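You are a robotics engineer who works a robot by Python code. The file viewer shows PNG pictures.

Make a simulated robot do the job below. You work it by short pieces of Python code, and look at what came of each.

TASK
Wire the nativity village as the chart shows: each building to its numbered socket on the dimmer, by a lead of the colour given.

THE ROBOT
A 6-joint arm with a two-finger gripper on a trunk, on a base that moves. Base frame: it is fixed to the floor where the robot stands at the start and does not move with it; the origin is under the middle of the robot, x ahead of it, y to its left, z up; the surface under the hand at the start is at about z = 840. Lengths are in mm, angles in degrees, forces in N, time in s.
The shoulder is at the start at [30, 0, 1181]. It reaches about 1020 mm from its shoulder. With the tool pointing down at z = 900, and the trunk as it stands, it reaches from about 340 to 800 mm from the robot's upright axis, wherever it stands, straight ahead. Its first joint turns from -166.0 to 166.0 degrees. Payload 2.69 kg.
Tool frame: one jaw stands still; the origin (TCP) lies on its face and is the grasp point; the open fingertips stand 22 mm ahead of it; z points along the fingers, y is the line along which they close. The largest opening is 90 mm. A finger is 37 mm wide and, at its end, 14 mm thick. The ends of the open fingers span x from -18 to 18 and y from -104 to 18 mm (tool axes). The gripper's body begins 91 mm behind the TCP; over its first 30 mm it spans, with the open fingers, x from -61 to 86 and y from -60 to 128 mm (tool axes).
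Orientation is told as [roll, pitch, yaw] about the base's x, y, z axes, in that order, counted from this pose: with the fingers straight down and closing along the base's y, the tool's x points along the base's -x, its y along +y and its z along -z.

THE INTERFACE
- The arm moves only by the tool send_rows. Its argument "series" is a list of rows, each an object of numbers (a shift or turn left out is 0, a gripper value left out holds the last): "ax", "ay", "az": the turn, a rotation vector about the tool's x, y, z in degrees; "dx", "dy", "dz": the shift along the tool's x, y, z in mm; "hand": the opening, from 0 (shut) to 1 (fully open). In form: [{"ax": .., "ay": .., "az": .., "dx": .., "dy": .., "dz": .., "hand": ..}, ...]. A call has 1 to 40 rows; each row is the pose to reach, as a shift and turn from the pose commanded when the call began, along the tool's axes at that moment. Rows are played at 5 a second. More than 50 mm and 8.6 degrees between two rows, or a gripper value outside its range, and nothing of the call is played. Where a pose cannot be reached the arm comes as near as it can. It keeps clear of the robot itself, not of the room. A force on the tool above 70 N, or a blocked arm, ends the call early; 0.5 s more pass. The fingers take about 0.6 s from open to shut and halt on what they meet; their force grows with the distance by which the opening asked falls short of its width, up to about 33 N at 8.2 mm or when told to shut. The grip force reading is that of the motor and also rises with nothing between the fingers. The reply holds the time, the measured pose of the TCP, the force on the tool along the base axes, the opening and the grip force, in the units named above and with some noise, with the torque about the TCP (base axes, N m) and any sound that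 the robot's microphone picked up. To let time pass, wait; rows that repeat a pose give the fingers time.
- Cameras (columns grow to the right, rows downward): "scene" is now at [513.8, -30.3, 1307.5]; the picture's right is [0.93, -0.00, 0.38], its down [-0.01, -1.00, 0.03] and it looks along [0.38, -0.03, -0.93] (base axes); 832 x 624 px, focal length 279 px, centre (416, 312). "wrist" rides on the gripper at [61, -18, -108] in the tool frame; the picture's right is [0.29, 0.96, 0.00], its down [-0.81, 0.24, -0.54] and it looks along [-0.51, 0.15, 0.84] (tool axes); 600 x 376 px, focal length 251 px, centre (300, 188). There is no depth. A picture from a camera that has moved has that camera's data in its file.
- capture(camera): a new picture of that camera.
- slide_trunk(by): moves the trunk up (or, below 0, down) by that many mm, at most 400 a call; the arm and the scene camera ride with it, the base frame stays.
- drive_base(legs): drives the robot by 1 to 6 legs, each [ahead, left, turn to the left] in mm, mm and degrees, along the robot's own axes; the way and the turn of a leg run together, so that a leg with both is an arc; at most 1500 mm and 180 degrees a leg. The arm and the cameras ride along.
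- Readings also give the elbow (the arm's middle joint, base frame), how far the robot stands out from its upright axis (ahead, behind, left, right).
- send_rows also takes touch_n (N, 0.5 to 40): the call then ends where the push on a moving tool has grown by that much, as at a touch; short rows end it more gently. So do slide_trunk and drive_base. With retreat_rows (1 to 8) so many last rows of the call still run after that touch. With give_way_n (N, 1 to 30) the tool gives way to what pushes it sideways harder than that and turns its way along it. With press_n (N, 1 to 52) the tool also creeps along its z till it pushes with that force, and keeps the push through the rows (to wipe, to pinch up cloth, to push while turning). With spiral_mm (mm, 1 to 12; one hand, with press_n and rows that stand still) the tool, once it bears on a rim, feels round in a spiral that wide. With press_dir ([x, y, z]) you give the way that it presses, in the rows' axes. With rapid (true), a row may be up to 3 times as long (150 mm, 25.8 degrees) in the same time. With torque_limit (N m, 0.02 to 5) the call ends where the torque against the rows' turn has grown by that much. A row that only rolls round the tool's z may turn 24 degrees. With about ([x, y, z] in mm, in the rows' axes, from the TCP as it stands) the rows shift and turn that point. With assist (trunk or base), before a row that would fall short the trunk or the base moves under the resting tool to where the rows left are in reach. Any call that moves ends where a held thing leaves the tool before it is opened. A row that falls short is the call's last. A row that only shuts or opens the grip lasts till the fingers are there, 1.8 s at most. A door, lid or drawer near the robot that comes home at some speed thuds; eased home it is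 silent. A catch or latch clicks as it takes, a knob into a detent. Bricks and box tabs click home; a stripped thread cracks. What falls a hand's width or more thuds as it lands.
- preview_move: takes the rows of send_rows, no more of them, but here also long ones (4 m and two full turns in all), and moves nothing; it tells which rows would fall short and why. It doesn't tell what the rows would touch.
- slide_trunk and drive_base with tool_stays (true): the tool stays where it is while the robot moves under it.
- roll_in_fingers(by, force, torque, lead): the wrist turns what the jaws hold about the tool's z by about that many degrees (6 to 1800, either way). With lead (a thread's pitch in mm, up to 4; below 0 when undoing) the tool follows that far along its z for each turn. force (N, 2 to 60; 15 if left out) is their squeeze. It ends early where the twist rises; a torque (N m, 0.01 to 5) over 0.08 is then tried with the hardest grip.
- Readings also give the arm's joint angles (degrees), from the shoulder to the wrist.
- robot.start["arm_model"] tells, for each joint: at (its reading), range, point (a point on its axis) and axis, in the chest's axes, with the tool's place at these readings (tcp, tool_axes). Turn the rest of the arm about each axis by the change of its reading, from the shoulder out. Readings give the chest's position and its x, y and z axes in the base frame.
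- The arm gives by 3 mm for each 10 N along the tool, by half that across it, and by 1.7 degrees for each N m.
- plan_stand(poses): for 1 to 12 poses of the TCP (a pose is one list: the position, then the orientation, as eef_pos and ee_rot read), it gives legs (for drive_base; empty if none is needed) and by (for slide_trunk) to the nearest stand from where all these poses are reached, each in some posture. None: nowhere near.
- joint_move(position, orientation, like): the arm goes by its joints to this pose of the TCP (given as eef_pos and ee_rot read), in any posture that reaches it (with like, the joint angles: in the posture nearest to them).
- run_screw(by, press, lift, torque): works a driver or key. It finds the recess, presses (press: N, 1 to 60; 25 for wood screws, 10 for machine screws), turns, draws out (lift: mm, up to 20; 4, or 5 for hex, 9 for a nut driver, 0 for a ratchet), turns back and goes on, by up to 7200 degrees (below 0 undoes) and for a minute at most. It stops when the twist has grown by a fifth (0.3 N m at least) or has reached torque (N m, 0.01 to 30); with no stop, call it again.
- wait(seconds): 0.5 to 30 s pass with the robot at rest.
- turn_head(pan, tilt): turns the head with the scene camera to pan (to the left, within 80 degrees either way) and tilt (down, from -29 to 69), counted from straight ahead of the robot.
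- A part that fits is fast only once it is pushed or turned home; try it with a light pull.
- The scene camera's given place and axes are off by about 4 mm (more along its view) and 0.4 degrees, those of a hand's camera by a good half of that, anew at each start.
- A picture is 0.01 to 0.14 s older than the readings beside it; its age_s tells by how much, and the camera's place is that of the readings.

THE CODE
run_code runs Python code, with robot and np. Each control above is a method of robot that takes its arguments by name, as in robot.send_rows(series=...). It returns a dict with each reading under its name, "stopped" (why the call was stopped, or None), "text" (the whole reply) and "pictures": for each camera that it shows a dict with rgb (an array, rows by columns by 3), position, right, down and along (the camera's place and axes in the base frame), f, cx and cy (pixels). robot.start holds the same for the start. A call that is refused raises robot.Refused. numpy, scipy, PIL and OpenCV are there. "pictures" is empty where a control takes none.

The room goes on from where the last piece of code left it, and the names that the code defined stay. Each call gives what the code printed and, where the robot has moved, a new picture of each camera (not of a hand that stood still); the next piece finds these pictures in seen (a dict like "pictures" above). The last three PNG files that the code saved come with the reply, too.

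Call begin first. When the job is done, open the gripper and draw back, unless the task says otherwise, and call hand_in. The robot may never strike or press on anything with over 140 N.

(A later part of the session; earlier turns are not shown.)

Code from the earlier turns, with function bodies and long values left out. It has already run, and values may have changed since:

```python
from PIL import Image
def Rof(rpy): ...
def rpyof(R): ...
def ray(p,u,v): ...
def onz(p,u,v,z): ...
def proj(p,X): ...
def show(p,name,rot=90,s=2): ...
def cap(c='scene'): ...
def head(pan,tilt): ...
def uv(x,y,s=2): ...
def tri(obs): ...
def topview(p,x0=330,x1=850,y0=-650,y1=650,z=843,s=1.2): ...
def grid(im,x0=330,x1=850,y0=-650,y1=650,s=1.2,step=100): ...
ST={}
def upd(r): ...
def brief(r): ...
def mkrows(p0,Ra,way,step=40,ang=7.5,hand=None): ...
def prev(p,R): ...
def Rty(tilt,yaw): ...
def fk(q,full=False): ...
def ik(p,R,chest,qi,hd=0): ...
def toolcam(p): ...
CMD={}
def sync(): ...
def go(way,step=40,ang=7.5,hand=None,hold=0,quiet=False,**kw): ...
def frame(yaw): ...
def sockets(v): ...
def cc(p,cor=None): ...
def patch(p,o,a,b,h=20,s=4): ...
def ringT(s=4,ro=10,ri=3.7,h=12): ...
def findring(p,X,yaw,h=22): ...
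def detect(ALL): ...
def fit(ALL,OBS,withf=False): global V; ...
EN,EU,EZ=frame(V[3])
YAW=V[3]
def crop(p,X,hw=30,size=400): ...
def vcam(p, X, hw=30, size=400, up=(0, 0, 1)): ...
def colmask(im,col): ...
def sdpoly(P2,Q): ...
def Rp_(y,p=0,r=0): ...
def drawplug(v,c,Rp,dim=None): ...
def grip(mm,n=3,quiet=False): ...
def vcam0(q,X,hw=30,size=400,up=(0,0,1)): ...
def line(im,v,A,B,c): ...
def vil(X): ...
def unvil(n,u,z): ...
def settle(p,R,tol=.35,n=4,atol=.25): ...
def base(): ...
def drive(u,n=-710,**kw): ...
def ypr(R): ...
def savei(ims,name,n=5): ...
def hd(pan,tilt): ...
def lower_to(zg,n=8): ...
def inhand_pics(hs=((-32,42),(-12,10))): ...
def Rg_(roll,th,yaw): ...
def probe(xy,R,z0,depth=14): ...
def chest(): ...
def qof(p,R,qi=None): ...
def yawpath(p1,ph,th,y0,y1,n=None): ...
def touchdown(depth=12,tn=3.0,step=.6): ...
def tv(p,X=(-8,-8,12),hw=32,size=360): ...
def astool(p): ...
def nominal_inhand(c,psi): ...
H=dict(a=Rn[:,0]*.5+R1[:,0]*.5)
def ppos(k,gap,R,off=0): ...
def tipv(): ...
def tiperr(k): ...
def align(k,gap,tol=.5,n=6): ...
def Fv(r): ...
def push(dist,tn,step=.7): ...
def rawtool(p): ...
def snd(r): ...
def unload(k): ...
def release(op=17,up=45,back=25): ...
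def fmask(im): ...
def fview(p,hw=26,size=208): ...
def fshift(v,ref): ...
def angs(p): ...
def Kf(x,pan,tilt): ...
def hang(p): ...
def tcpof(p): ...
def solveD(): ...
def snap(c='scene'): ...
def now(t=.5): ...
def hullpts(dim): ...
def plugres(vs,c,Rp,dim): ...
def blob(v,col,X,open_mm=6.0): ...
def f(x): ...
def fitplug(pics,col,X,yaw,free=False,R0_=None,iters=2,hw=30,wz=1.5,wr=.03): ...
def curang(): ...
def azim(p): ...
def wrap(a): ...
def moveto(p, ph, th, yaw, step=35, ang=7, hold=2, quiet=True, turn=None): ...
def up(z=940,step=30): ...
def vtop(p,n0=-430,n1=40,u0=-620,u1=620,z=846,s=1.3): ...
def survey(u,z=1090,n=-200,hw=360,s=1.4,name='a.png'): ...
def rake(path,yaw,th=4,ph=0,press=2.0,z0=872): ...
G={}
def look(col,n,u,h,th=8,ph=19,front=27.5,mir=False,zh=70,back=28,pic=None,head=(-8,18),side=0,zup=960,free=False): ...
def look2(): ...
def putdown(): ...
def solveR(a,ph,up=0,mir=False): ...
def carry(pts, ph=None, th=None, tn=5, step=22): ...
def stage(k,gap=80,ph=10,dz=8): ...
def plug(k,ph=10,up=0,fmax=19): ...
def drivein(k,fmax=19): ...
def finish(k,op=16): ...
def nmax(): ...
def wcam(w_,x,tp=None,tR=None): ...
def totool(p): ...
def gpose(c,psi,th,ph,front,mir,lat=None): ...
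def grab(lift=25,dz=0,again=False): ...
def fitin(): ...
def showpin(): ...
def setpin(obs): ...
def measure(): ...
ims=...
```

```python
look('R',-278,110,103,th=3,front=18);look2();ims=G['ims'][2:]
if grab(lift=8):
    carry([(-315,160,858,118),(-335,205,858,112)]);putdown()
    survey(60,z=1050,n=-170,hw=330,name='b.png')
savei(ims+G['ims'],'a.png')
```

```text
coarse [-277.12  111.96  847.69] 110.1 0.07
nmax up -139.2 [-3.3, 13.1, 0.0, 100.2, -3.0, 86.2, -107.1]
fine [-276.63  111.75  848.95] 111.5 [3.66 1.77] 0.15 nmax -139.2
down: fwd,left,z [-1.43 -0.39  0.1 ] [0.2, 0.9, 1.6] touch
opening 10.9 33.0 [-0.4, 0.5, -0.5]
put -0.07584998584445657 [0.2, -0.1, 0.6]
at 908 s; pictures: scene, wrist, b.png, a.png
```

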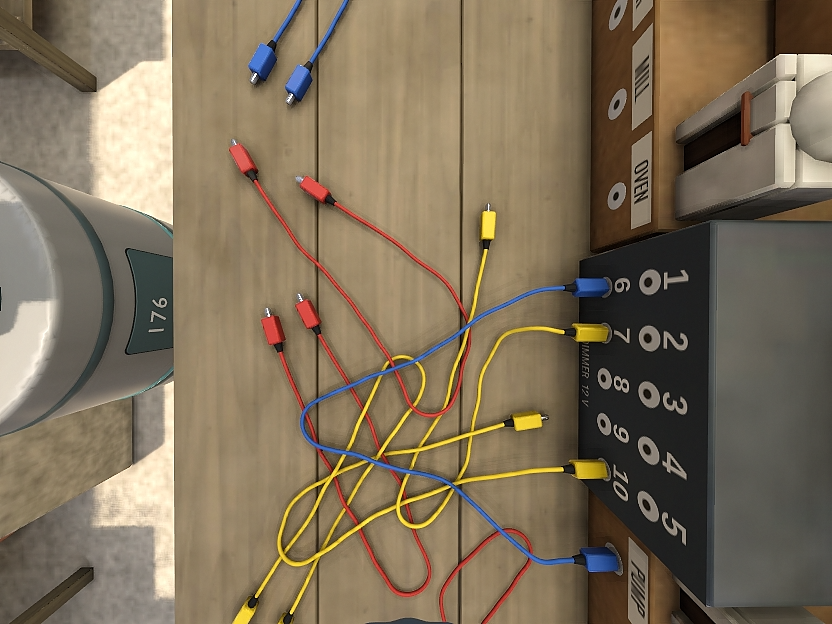

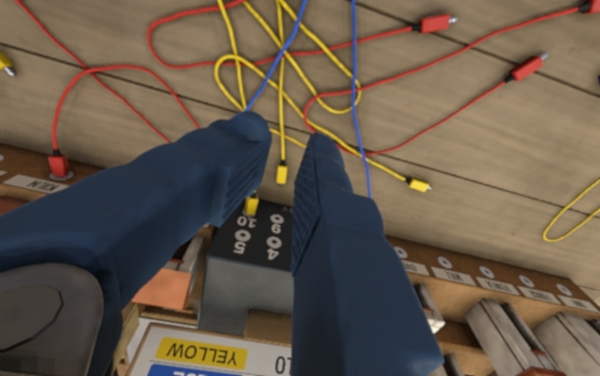

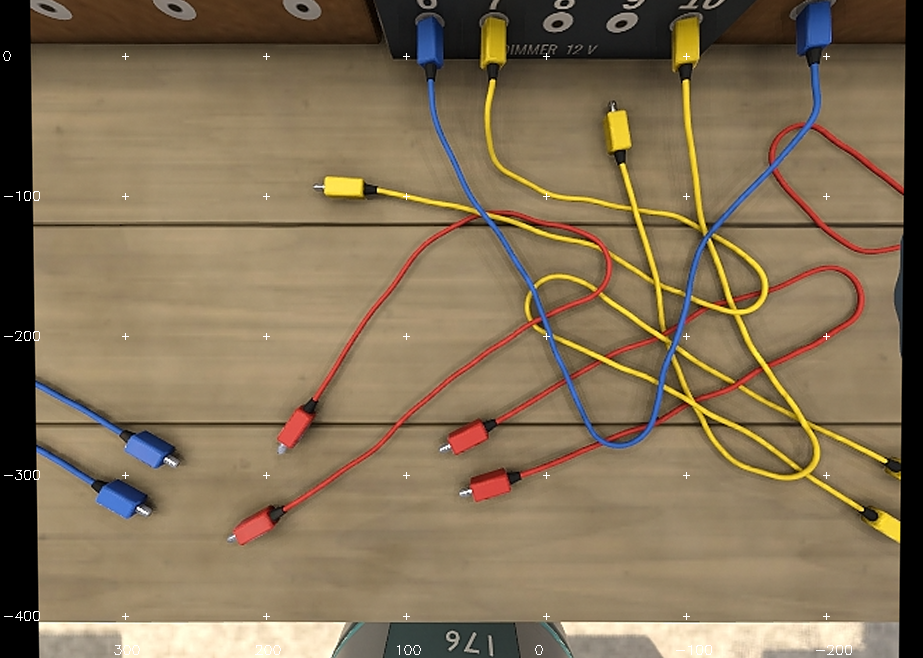

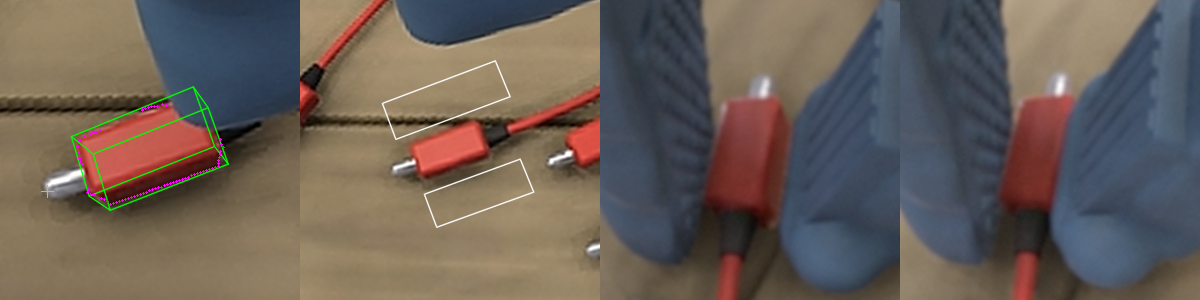

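```python
drive(170);now();sync()
look('Y',-53,-50,12,th=9,zup=1000);look2();ims=G['ims'][2:]
hd(10,25)
if grab(lift=45):
    ims+=G['ims'][1:]
    ok=carry([(-110,0,910,35),(-165,120,905,65),(-175,220,895,70)],ph=15);print(now()['force'])
    hd(0,0);now();Image.fromarray(vtop(ST['pic'],u0=-100,u1=450,s=1.2)).save('b.png')
savei(ims,'a.png')
```

```text
base [106.8, 170.1, -7.4] [-711.  167.    0.] t=909.5 pos=[633.0, -21.7, 1049.8] rot=[-0.4, -0.2, -6.9] F=[0.5, 0.1, -0.1] open=17.1 grip=0.1 q=[13.4, 17.3, 0.0, 92.1, -0.3, 70.3, -13.7] stop=None
coarse [-55.12 -50.3  847.71] 9.4 0.12
nmax up -57.5 [28.0, 33.9, 0.0, 68.4, 20.6, 83.1, -42.3]
fine [-55.12 -50.11 847.96] 9.4 [-0.07 -2.43] 0.16 nmax -59.5
down: fwd,left,z [ 0.14  0.35 -0.2 ] [-2.0, -0.7, 0.9] touch
opening 10.8 33.1 [-0.1, -0.4, 0.2]
[0.0, -0.5, 0.8]
at 953 s; pictures: scene, wrist, b.png, a.png
```

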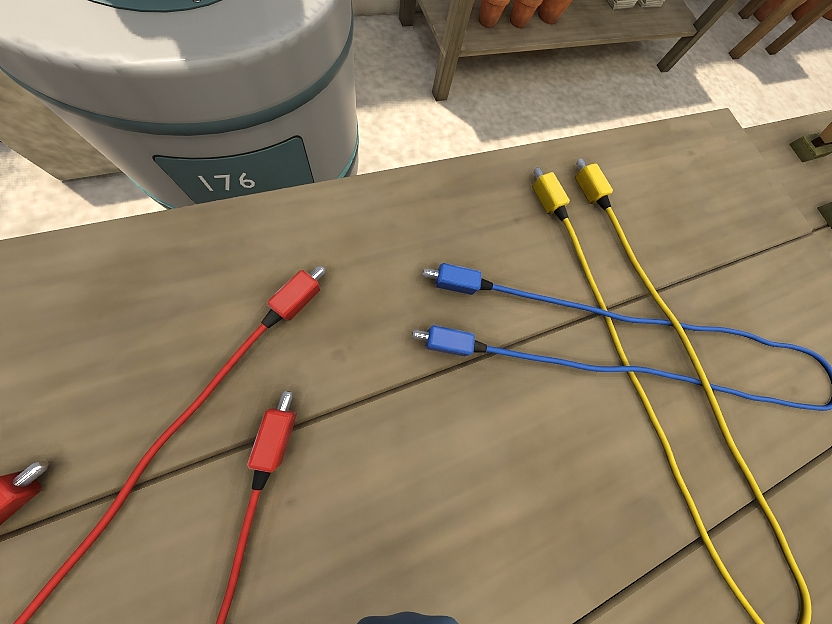

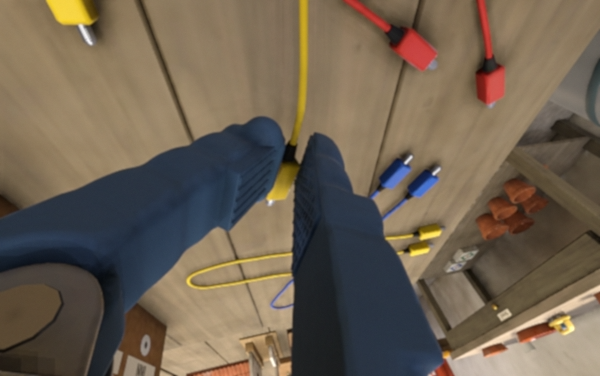

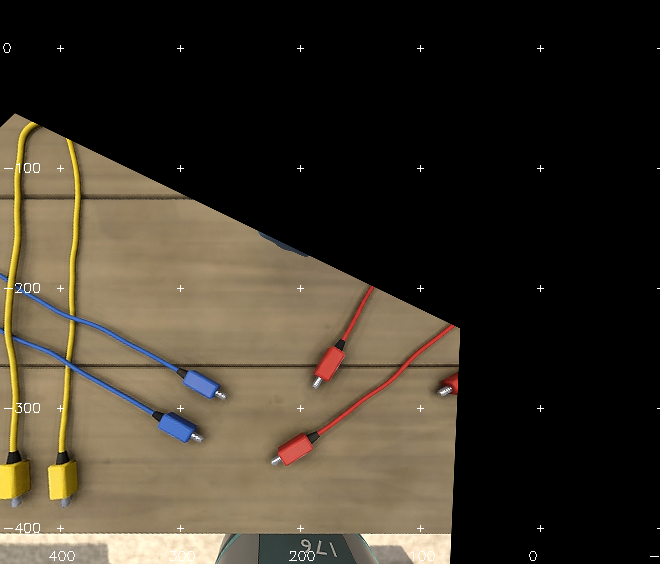

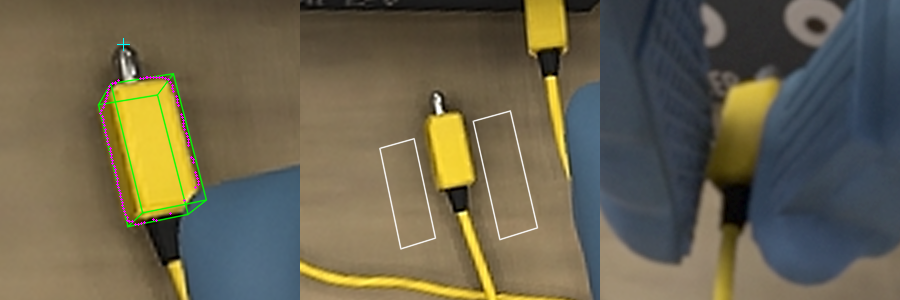

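```python
hd(10,25)
if carry([(-170,290,892,55),(-140,335,890,15)],ph=12):
    print(now()['force']);stage('TOWER');print(now()['force'])
    hd(45,40)
```

```text
[-0.8, -0.1, -0.2]
in hand [-13.38  -6.55  12.77] nominal [-11.81  -7.3   16.45] rel [-2.05 -0.08 24.83] tip [-36.01  -8.46  15.74] 0.22
[-0.1, -0.4, -0.3]
at 971 s; pictures: scene, wrist, a.png
```

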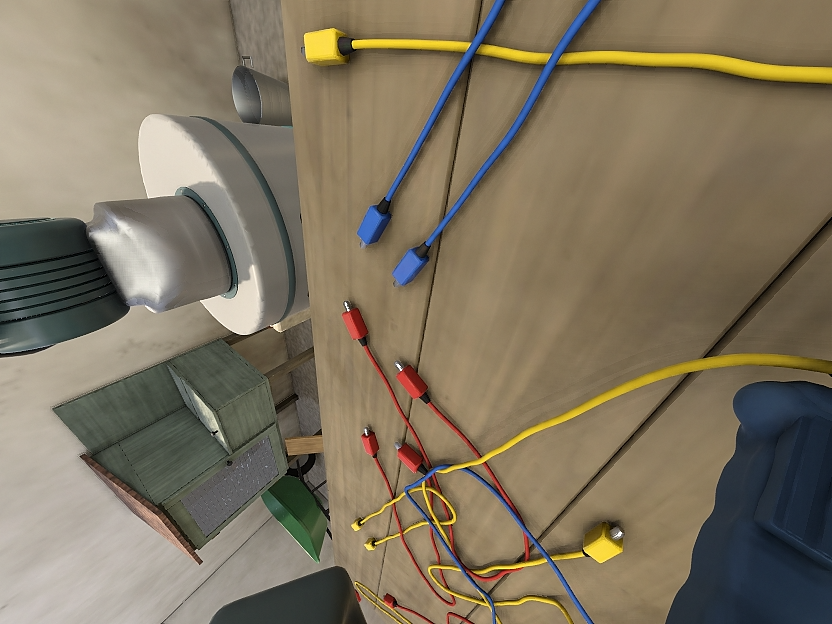

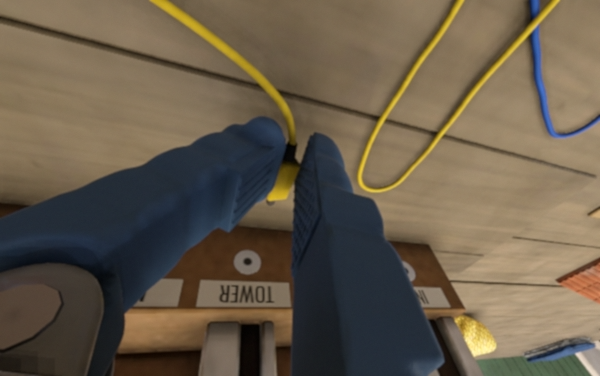

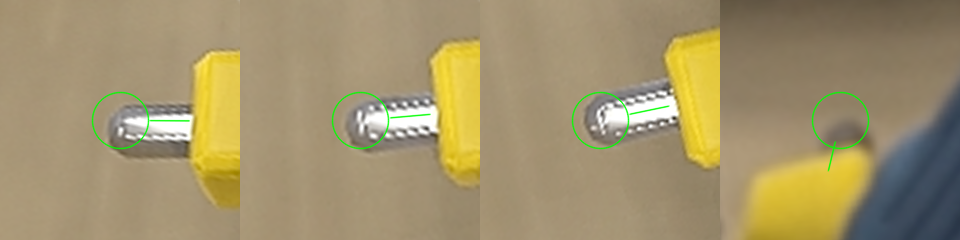

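```python
setpin({0:(134,131),1:(133,126),2:(132,119),3:(128,148)});H['a']=(H['a']+G['Rn'][:,0])/np.linalg.norm(H['a']+G['Rn'][:,0]);print(H['tip'],H['a'])
hd(12,22)
if plug('TOWER',ph=10,up=1):
    finish('TOWER');survey(100,z=1090,n=-190,hw=370,name='b.png')
```

```text
ball moved by [ 1.45 -1.02  2.32] [array([1.3, 1.5]), array([0.5, 0. ]), array([-0.5, -0.3]), array([ 0.7, -1.8])]
[-34.55  -9.48  18.06] [-0.99 -0.06  0.14]
lean,yaw [ 9.47 -5.19]
ring (array([-0.  , -0.38, -0.16]), 0.81) hand ahead of plug face 3.1
aligned [-4.58 -0.12  0.16]
-3.6/-0 -2.5/-1 -1.5/0 -0.5/0 1.7/-2 2.7/-3 3.3/-5 4.4/-7 5.0/-8 5.9/-11 8.3/-8 10.1/-8['heard: snap'] 10.0/-10 10.2/-15
end [10.2  -0.71  0.49] [-14.81   0.75  -0.1 ] SNAP 10.5
unloaded [10.97  0.03  1.56] [-1.15 -2.06 -1.6 ]
([], array([0.89, 0.11, 0.2 ]))
at 1016 s; pictures: scene, wrist, a.png, b.png
```

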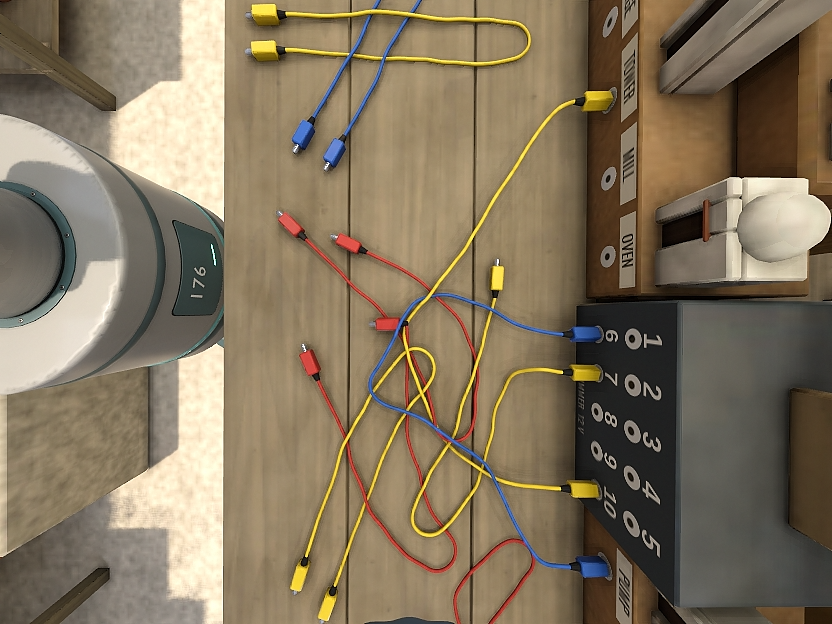

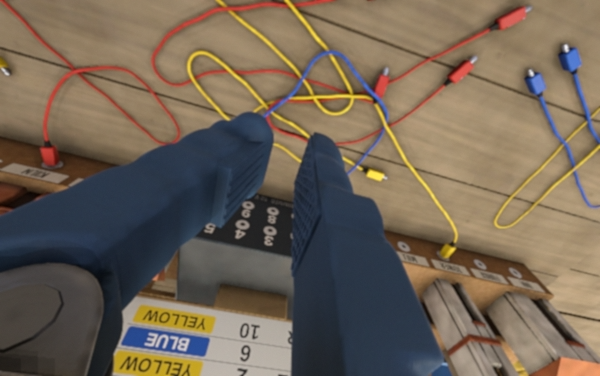

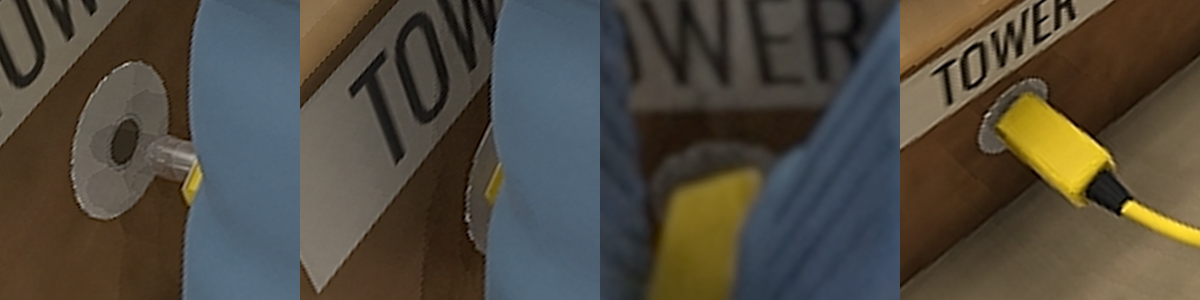

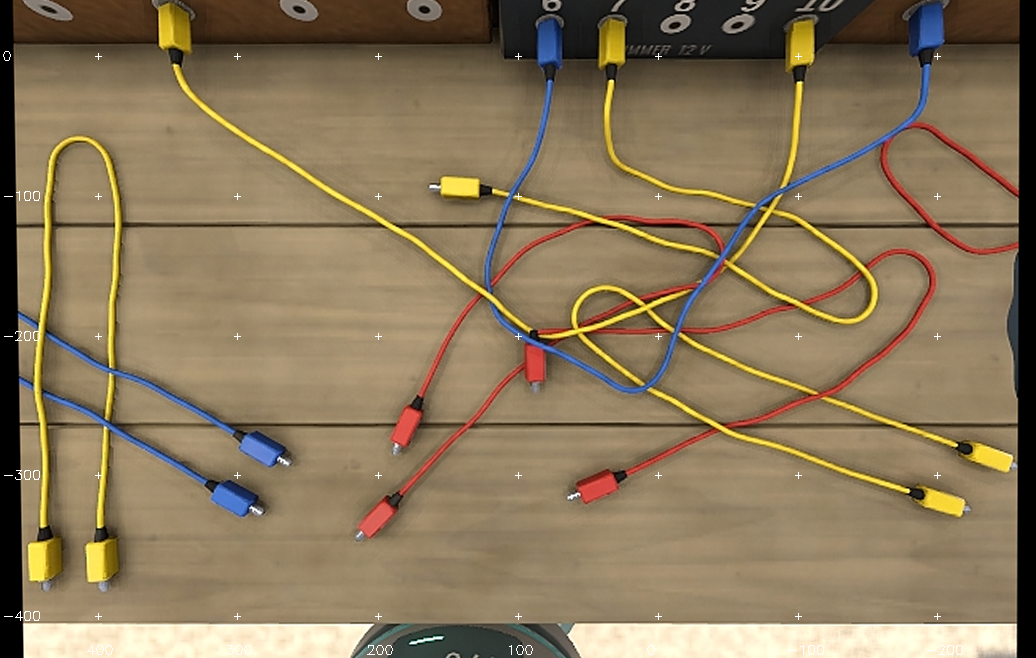

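```python
drive(330);now();sync()
look('Y',-93,142,88,th=0,ph=20,front=15,mir=True,zup=1020,back=0,head=(-8,30),side=-25)
look2();ims=G['ims'][2:];hd(0,45);print(nmax()+25)
if nmax()+25<0 and grab(lift=35):
    ims+=G['ims'][1:]
    if carry([(-130,220,890,100),(-170,310,880,100)]):
        putdown();survey(220,z=1090,n=-190,hw=370,name='b.png')
savei(ims,'a.png')
```

```text
base [128.6, 330.8, -7.5] [-709.  329.    0.] t=1017.7 pos=[622.9, 90.1, 1093.1] rot=[-0.1, -0.3, -7.1] F=[-0.1, -0.6, 0.3] open=16.2 grip=0.1 q=[19.9, 15.0, 0.0, 88.8, -0.1, 75.9, -20.3] stop=None
coarse [-95.74 140.04 847.61] 87.4 0.11
nmax up -57.1 [21.1, 14.8, 0.0, 91.2, 7.6, 55.3, 67.6]
fine [-95.79 139.94 847.87] 86.9 [ -3.34 -10.96] 0.27 nmax -58.1
-40.08827525493621
down: fwd,left,z [ 0.82  1.2  -0.02] [-0.2, 0.7, 1.4] touch
opening 11.5 33.0 [0.3, -0.4, -0.2]
put 0.02810337155176512 [0.3, 0.6, 1.3]
at 1073 s; pictures: scene, wrist, b.png, a.png
```

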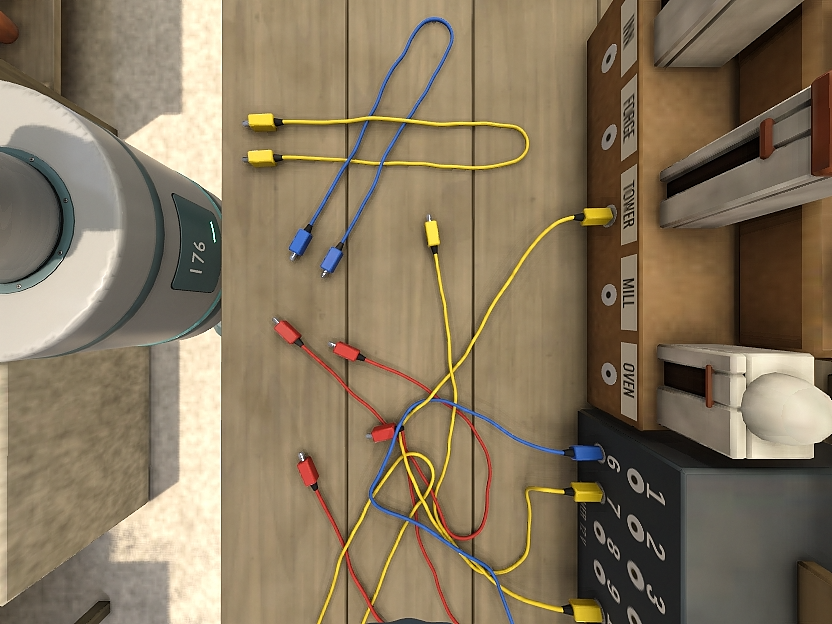

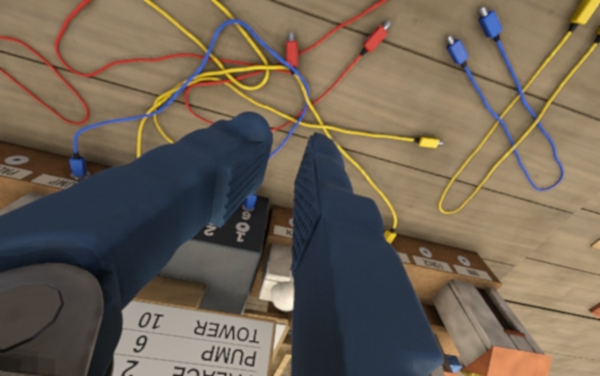

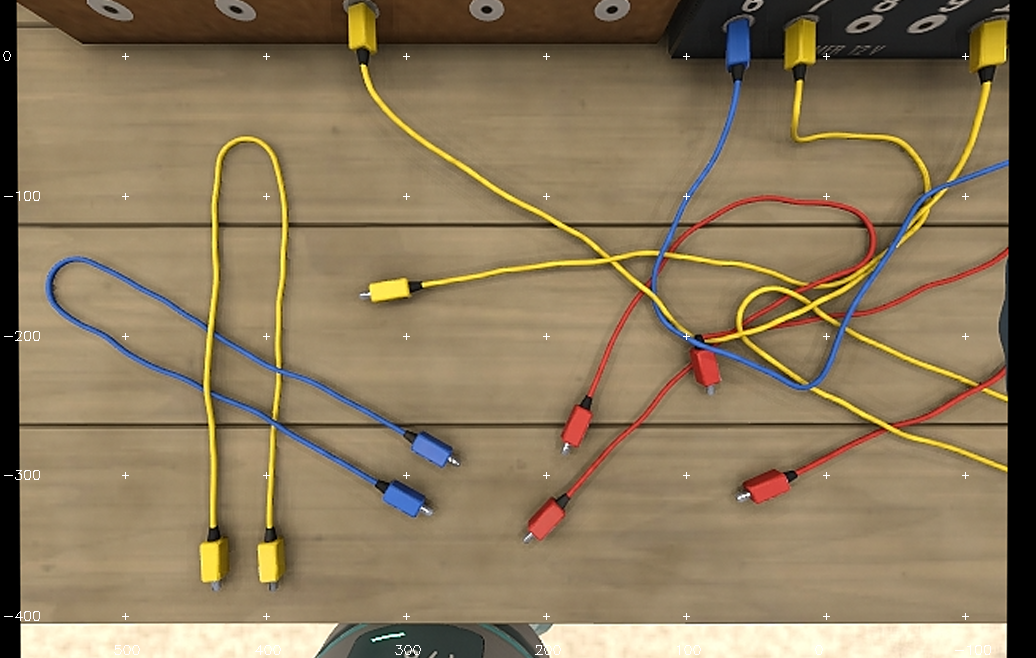

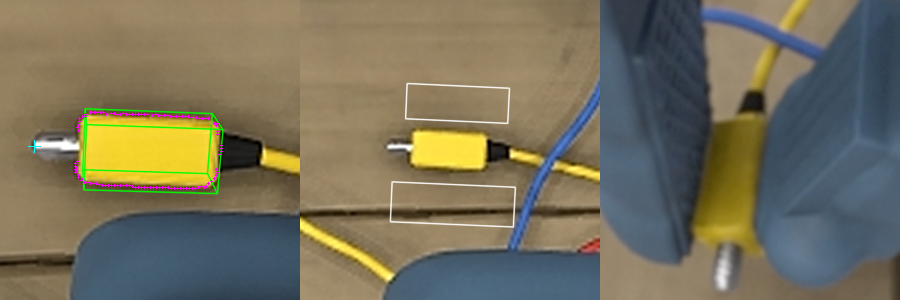

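```python
def carry(pts,ph=None,th=None,tn=5,step=22,v=False):
    a=curang();ph=a[0] if ph is None else ph;th=a[1] if th is None else th
    for n,u,z,h in pts:
        a=curang();y1=YAW+h+180*G['mir'];y0=y1+wrap(a[2]-y1)
        R=Rg_(ph,th,y1);p=unvil(n,u,z)-R@G['cn'];p0=CMD['p'].copy();k=int(abs(y1-y0)//45)+1
        r=go([(p0+(p-p0)*i/k,Rg_(a[0]+(ph-a[0])*i/k,a[1]+(th-a[1])*i/k,y0+(y1-y0)*i/k)) for i in range(1,k+1)],step=step,ang=6,touch_n=tn,quiet=True)
        if r['stopped'] or not 8.5<r['opening']<13.5 or np.linalg.norm(ST['p']-p)>8: print('CARRY STOPPED',brief(r));return False
        r=now(1);F=np.array(r['mean force'])
        if v or np.linalg.norm(F)>1.5: print((n,u),'pull',F@EN,F@EU,F[2],r['opening'])
        if np.linalg.norm(F)>tn-1: print('PULL HIGH');return False
    return True
look('Y',-168,311,96,th=9,zup=1000);look2();ims=G['ims'][2:]
hd(10,25)
if grab(lift=30):
    ims+=G['ims'][1:]
    ok=carry([(-150,380,885,80),(-125,430,885,60),(-110,460,888,35),(-103,480,888,10)],ph=12,tn=4,v=True,step=15)
    hd(50,42)
savei(ims,'a.png')
```

```text
coarse [-167.59  309.57  847.51] 99.4 0.15
nmax up -28.4 [7.7, 27.5, 0.0, 72.9, 2.5, 100.1, -108.7]
fine [-167.73  308.98  850.6 ] 100.7 [-2.71  8.22] 0.2 nmax -27.4
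down: fwd,left,z [ 0.07 -0.02 -0.6 ] [0.9, -0.5, 0.8] touch
opening 10.6 33.0 [0.1, -0.4, -0.6]
(-150, 380) pull 0.3066848185134309 -0.273759789036637 -0.23 10.2
(-125, 430) pull -0.04556925537985431 -0.27789106312388967 -0.05 10.2
(-110, 460) pull -0.04469291983414328 0.03467770056821591 -0.23 10.2
(-103, 480) pull 0.05855773804042589 -0.22443482643205992 0.08 10.2
at 1119 s; pictures: scene, wrist, a.png
```

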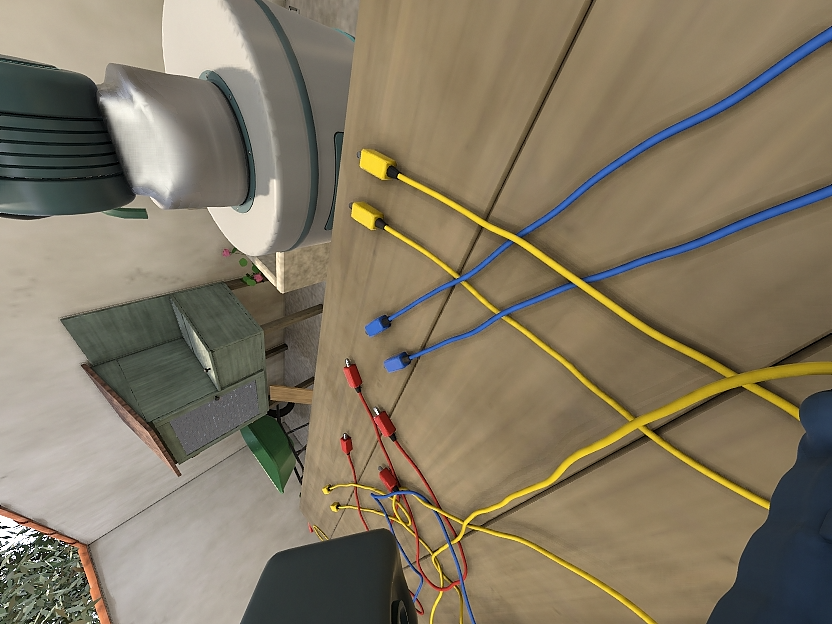

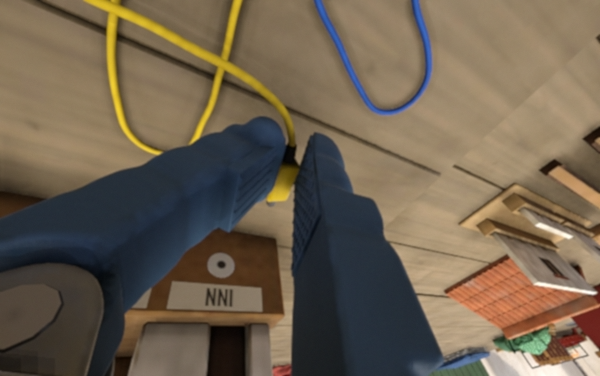

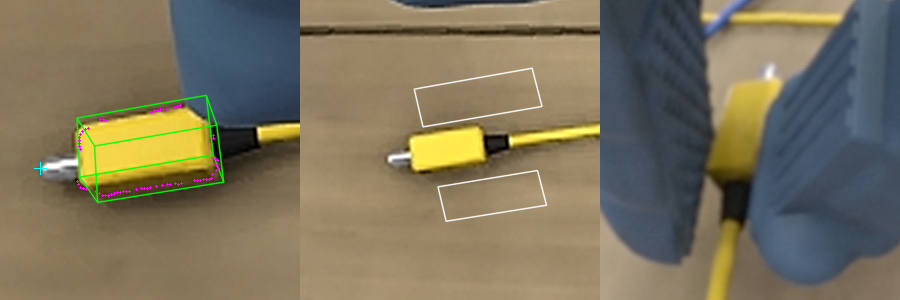

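```python
hd(10,25);stage('INN')
```

```text
in hand [-14.    -6.54  12.53] nominal [-10.59  -7.3   15.33] rel [ 0.36  3.79 24.4 ] tip [-36.32  -8.07  17.4 ] 0.23
at 1128 s; pictures: scene, wrist, a.png
```

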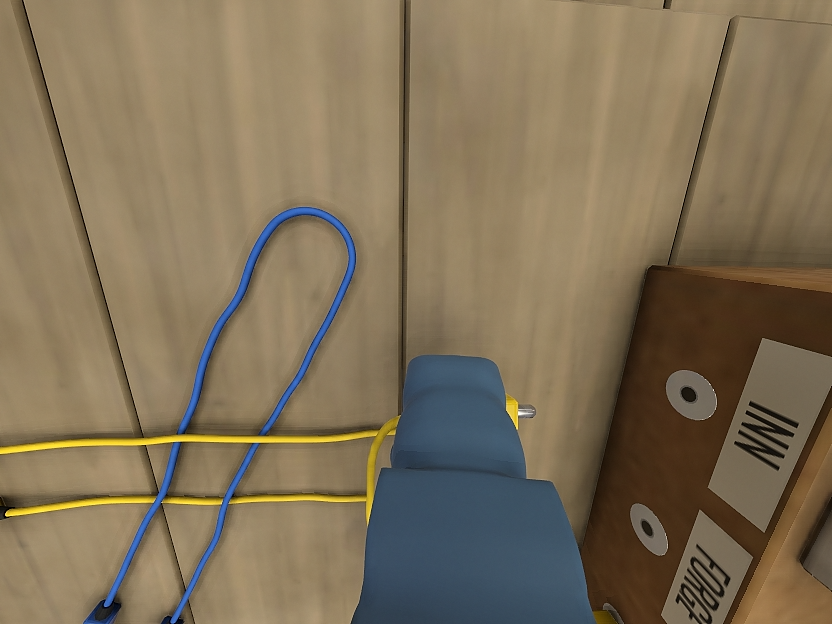

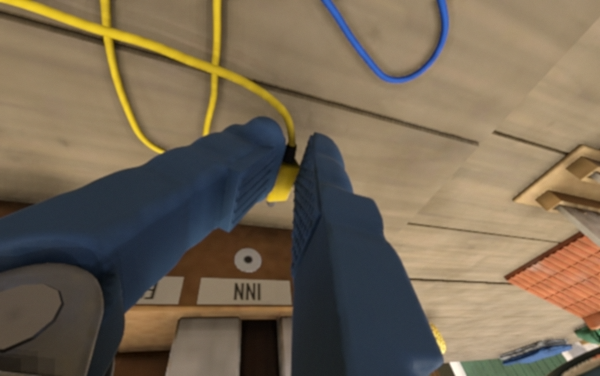

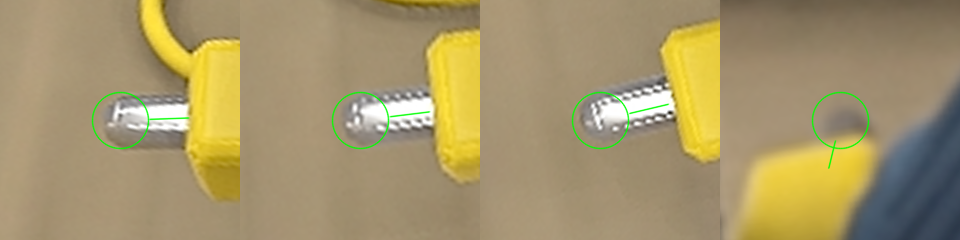

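```python
setpin({0:(130,121),1:(129,119),2:(127,115),3:(126,131)});print(H['tip'],H['a'])
hd(12,22)
if plug('INN',ph=10,up=0.5):
    finish('INN');up(1000);moveto(unvil(-220,250,1050),0,0,YAW);drive(60);now();sync();survey(40,z=1060,n=-190,hw=340,s=1.7,name='b.png')
```

```text
ball moved by [ 0.91 -0.66  0.61] [array([-0.3,  0.2]), array([-0.4, -0.8]), array([0.3, 0.1]), array([-0.3,  0.4])]
[-35.41  -8.74  18.01] [-0.98 -0.06  0.19]
lean,yaw [11.77 -5.62]
ring (array([ 0.  , -0.46,  0.06]), 0.8) hand ahead of plug face -0.8
aligned [-5.19 -0.38  0.26]
-3.3/0 -2.2/-0 -1.2/1 -1.1/0 0.9/-2 2.5/-3 3.3/-3 4.4/-6 5.2/-8 5.5/-9 6.1/-11 8.7/-7['heard: snap'] 9.6/-9 9.8/-15
end [ 9.78 -0.54  0.67] [-14.61  -0.84   2.2 ] SNAP 10.2
unloaded [10.27  0.29  1.18] [-2.3   0.62 -0.8 ]
([], array([-0.48, -0.16, -0.2 ]))
base [94.6, 68.8, -8.3] [-710.   65.    0.] t=1169.0 pos=[567.6, -79.5, 1050.5] rot=[0.0, 0.2, -7.8] F=[-0.5, 0.2, 0.5] open=16.5 grip=0.0 q=[9.7, 9.0, 0.0, 103.6, 0.0, 67.3, -9.9] stop=None
at 1173 s; pictures: scene, wrist, a.png, b.png
```

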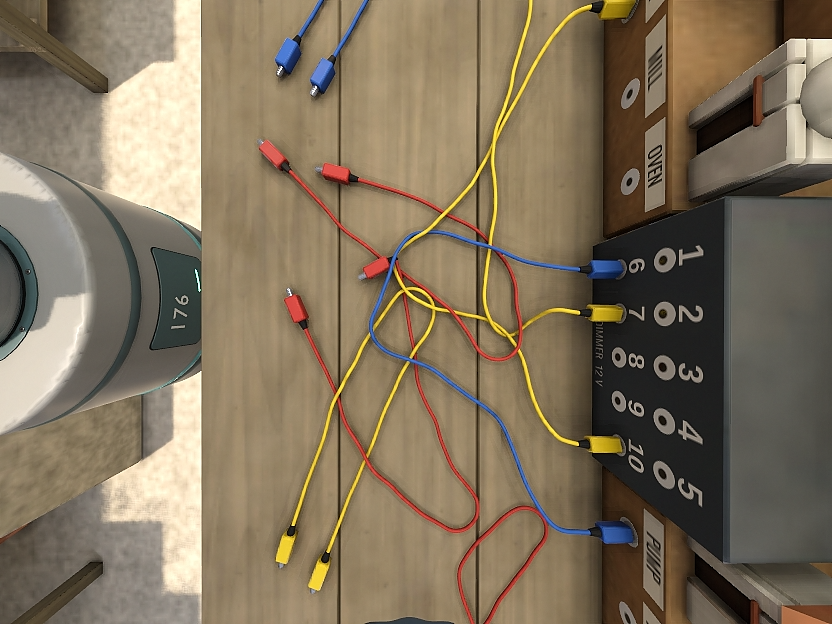

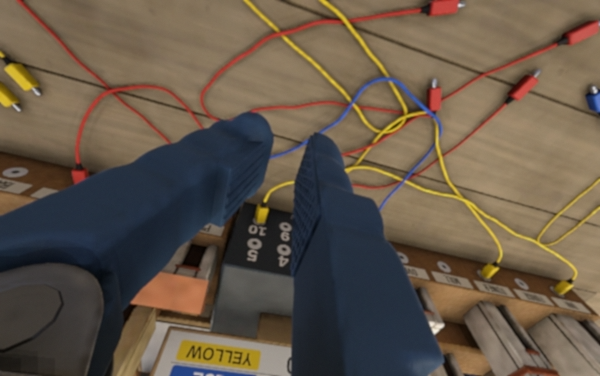

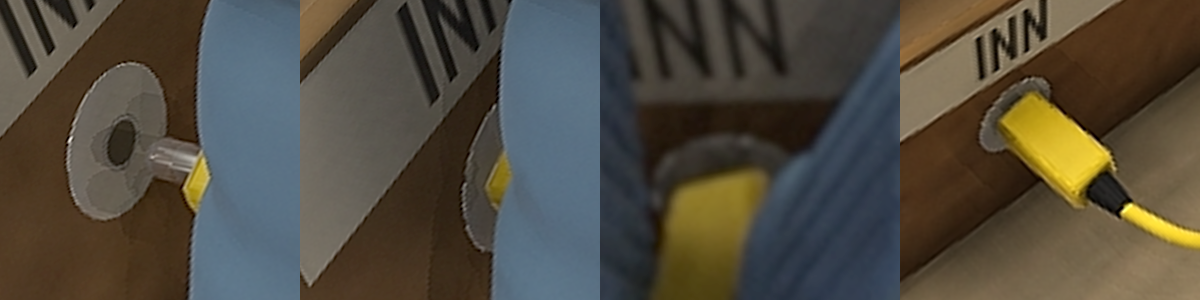

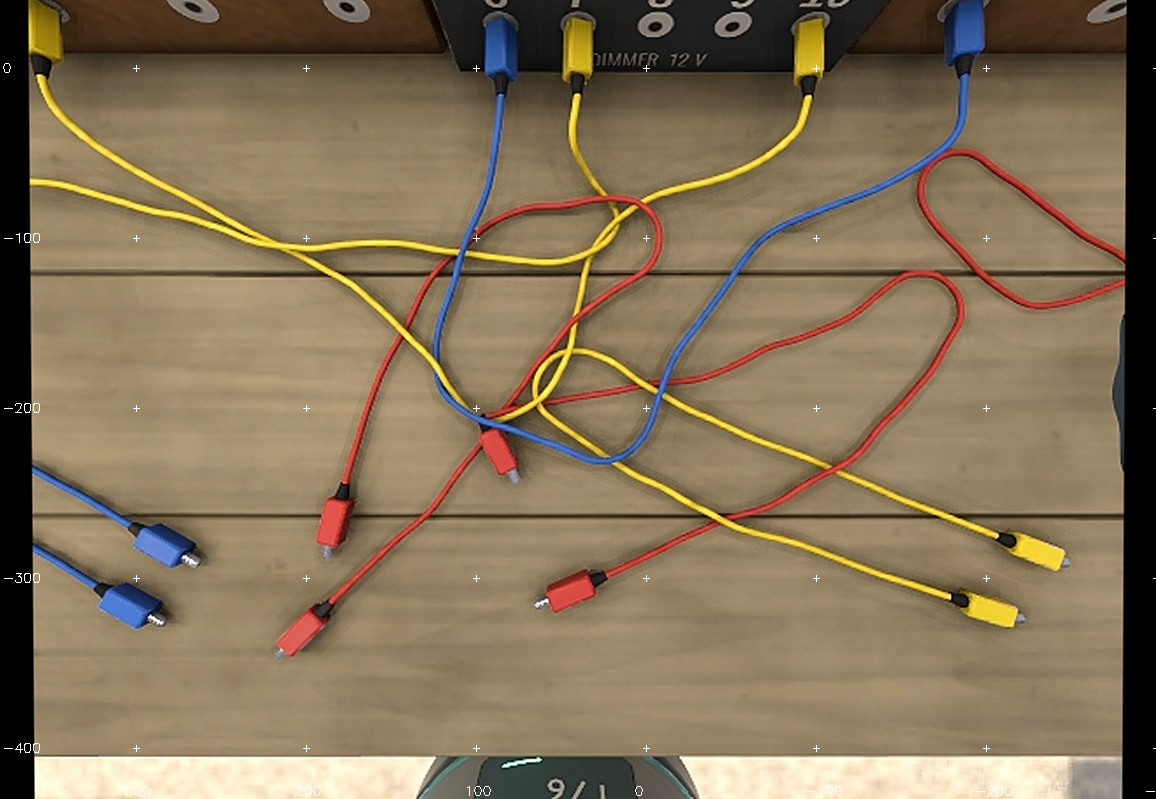

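```python
Xk=unvil(-200,70,848);vs=[]
for (n,u) in ((-200,60),(-270,90)):
    moveto(unvil(n,u-115,935),0,0,YAW);now();vs.append(vcam0(cc(ST['pic']),Xk,75,620,up=EN+EZ*.3)['rgb'])
savei(vs,'a.png')
```

```text
at 1176 s; pictures: scene, wrist, a.png
```

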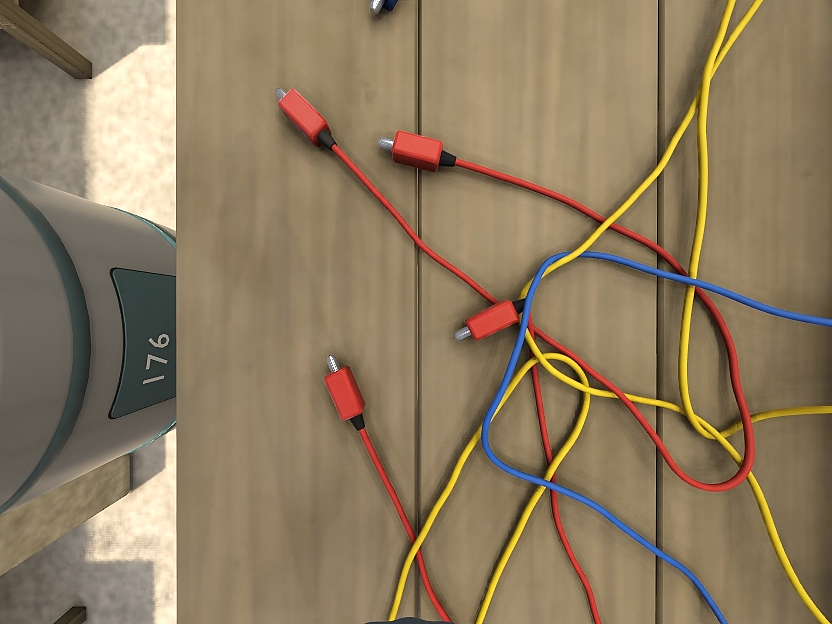

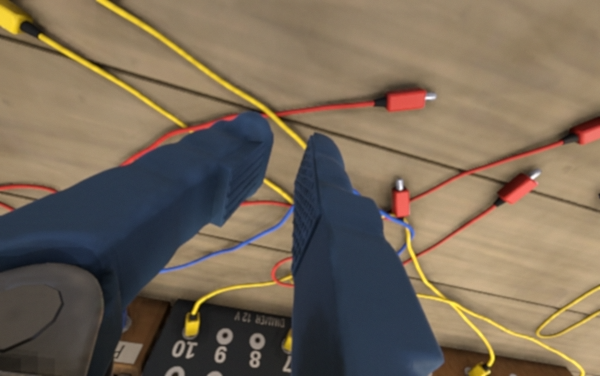

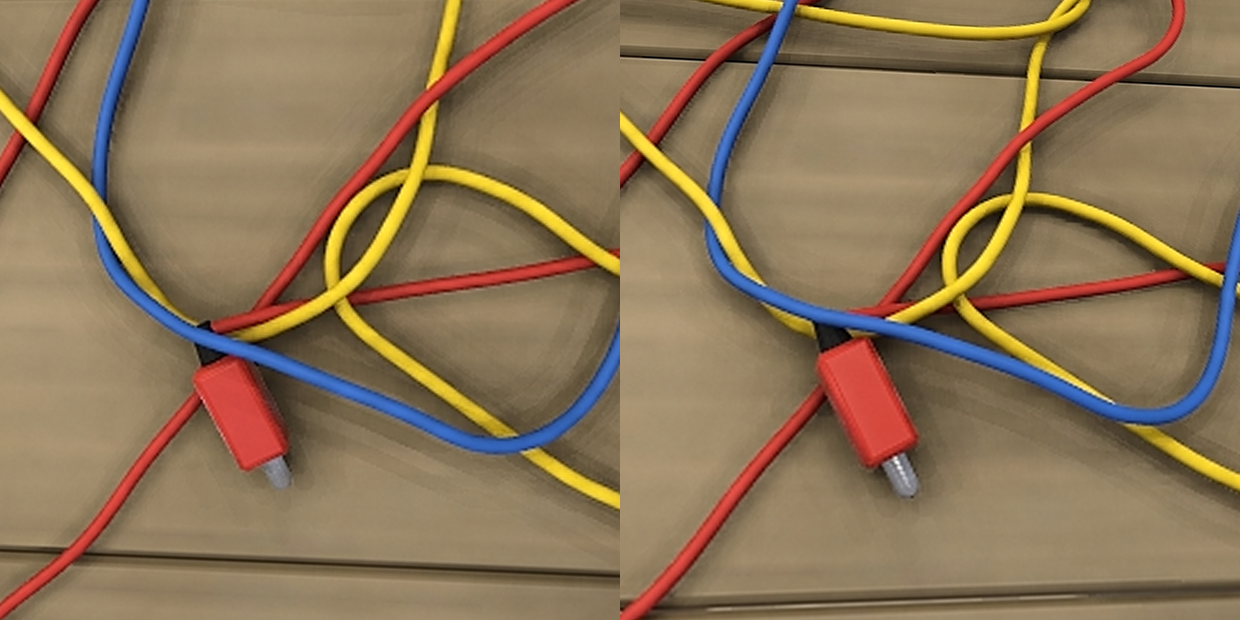

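```python
moveto(unvil(-230,0,1030),0,0,YAW);drive(-80);now();sync()
survey(-330,z=1030,n=-200,hw=300,s=1.2,name='b.png')
look('R',-233,-420,-135,th=2,ph=20,mir=True,zup=1000,head=(-8,20));look2()
```

```text
base [75.6, -80.4, -8.1] [-710.  -85.    0.] t=1179.2 pos=[546.1, -199.9, 1029.6] rot=[-0.1, 0.0, -7.2] F=[-0.6, 0.1, 0.4] open=16.5 grip=0.0 q=[6.8, 8.4, 0.0, 107.4, -0.1, 64.0, -7.6] stop=None
coarse [-230.65 -420.67  847.71] -134.9 0.1
nmax up -75.4 [32.4, 36.0, 0.0, 67.9, 2.3, 96.2, -78.0]
fine [-230.45 -420.37  848.23] -134.9 [0.96 4.47] 0.12 nmax -77.4
at 1192 s; pictures: scene, wrist, b.png, a.png
```

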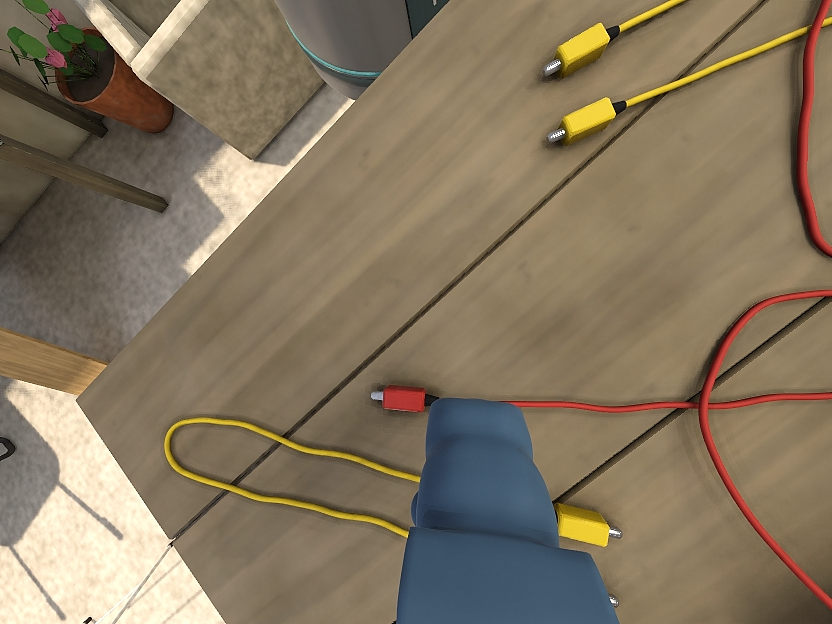

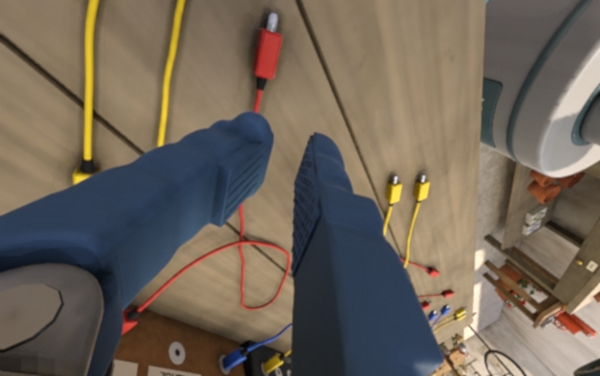

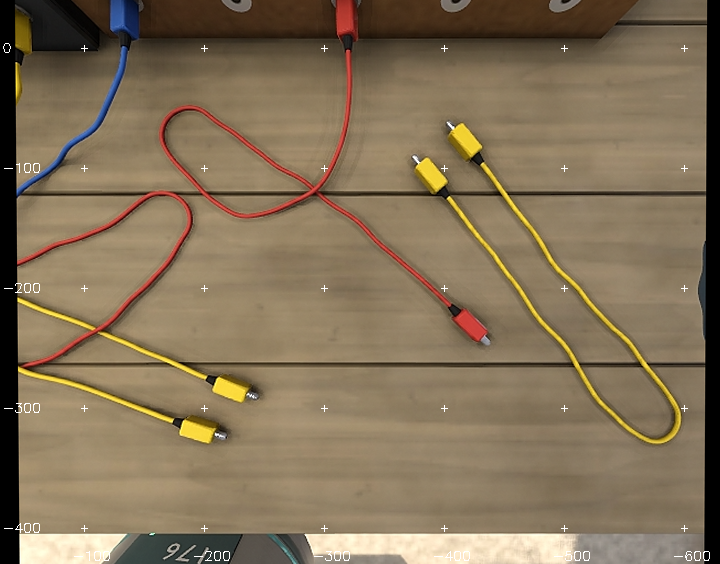

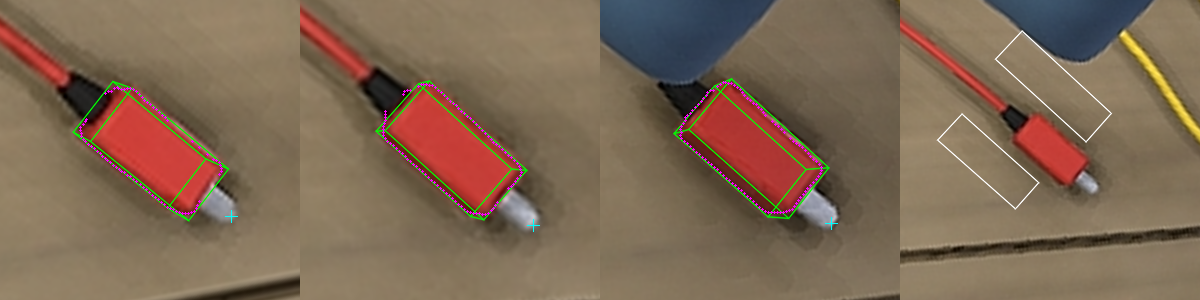

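```python
hd(-5,25)
if grab(lift=30):
    if carry([(-255,-350,885,-180),(-230,-250,890,-240),(-185,-150,895,-280)],ph=15):
        drive(250,tool_stays=True);now();sync()
        if carry([(-135,-45,902,-325)],ph=8):
            stage('8',ph=6,dz=12);print(ST['r']['joint angles'])
```

```text
down: fwd,left,z [-0.28  0.09 -0.4 ] [-0.3, -0.1, 1.9] touch
opening 11.7 32.8 [0.2, -0.4, 0.0]
base [121.0, 253.5, -8.5] [-707.  252.    0.] t=1228.6 pos=[587.6, -231.8, 909.1] rot=[15.2, 2.1, -107.7] F=[0.7, 0.0, -0.2] open=11.7 grip=32.9 q=[42.6, 34.3, 0.0, 89.2, 14.0, 45.5, 48.0] stop=None
in hand [14.5  -7.48 10.89] nominal [13.9  -7.3  12.45] rel [-0.38  3.45  2.17] tip [37.29 -7.98 13.02] 0.16
[21.1, 34.0, 0.0, 89.4, -5.8, 52.3, 160.9]
at 1245 s; pictures: scene, wrist, a.png
```

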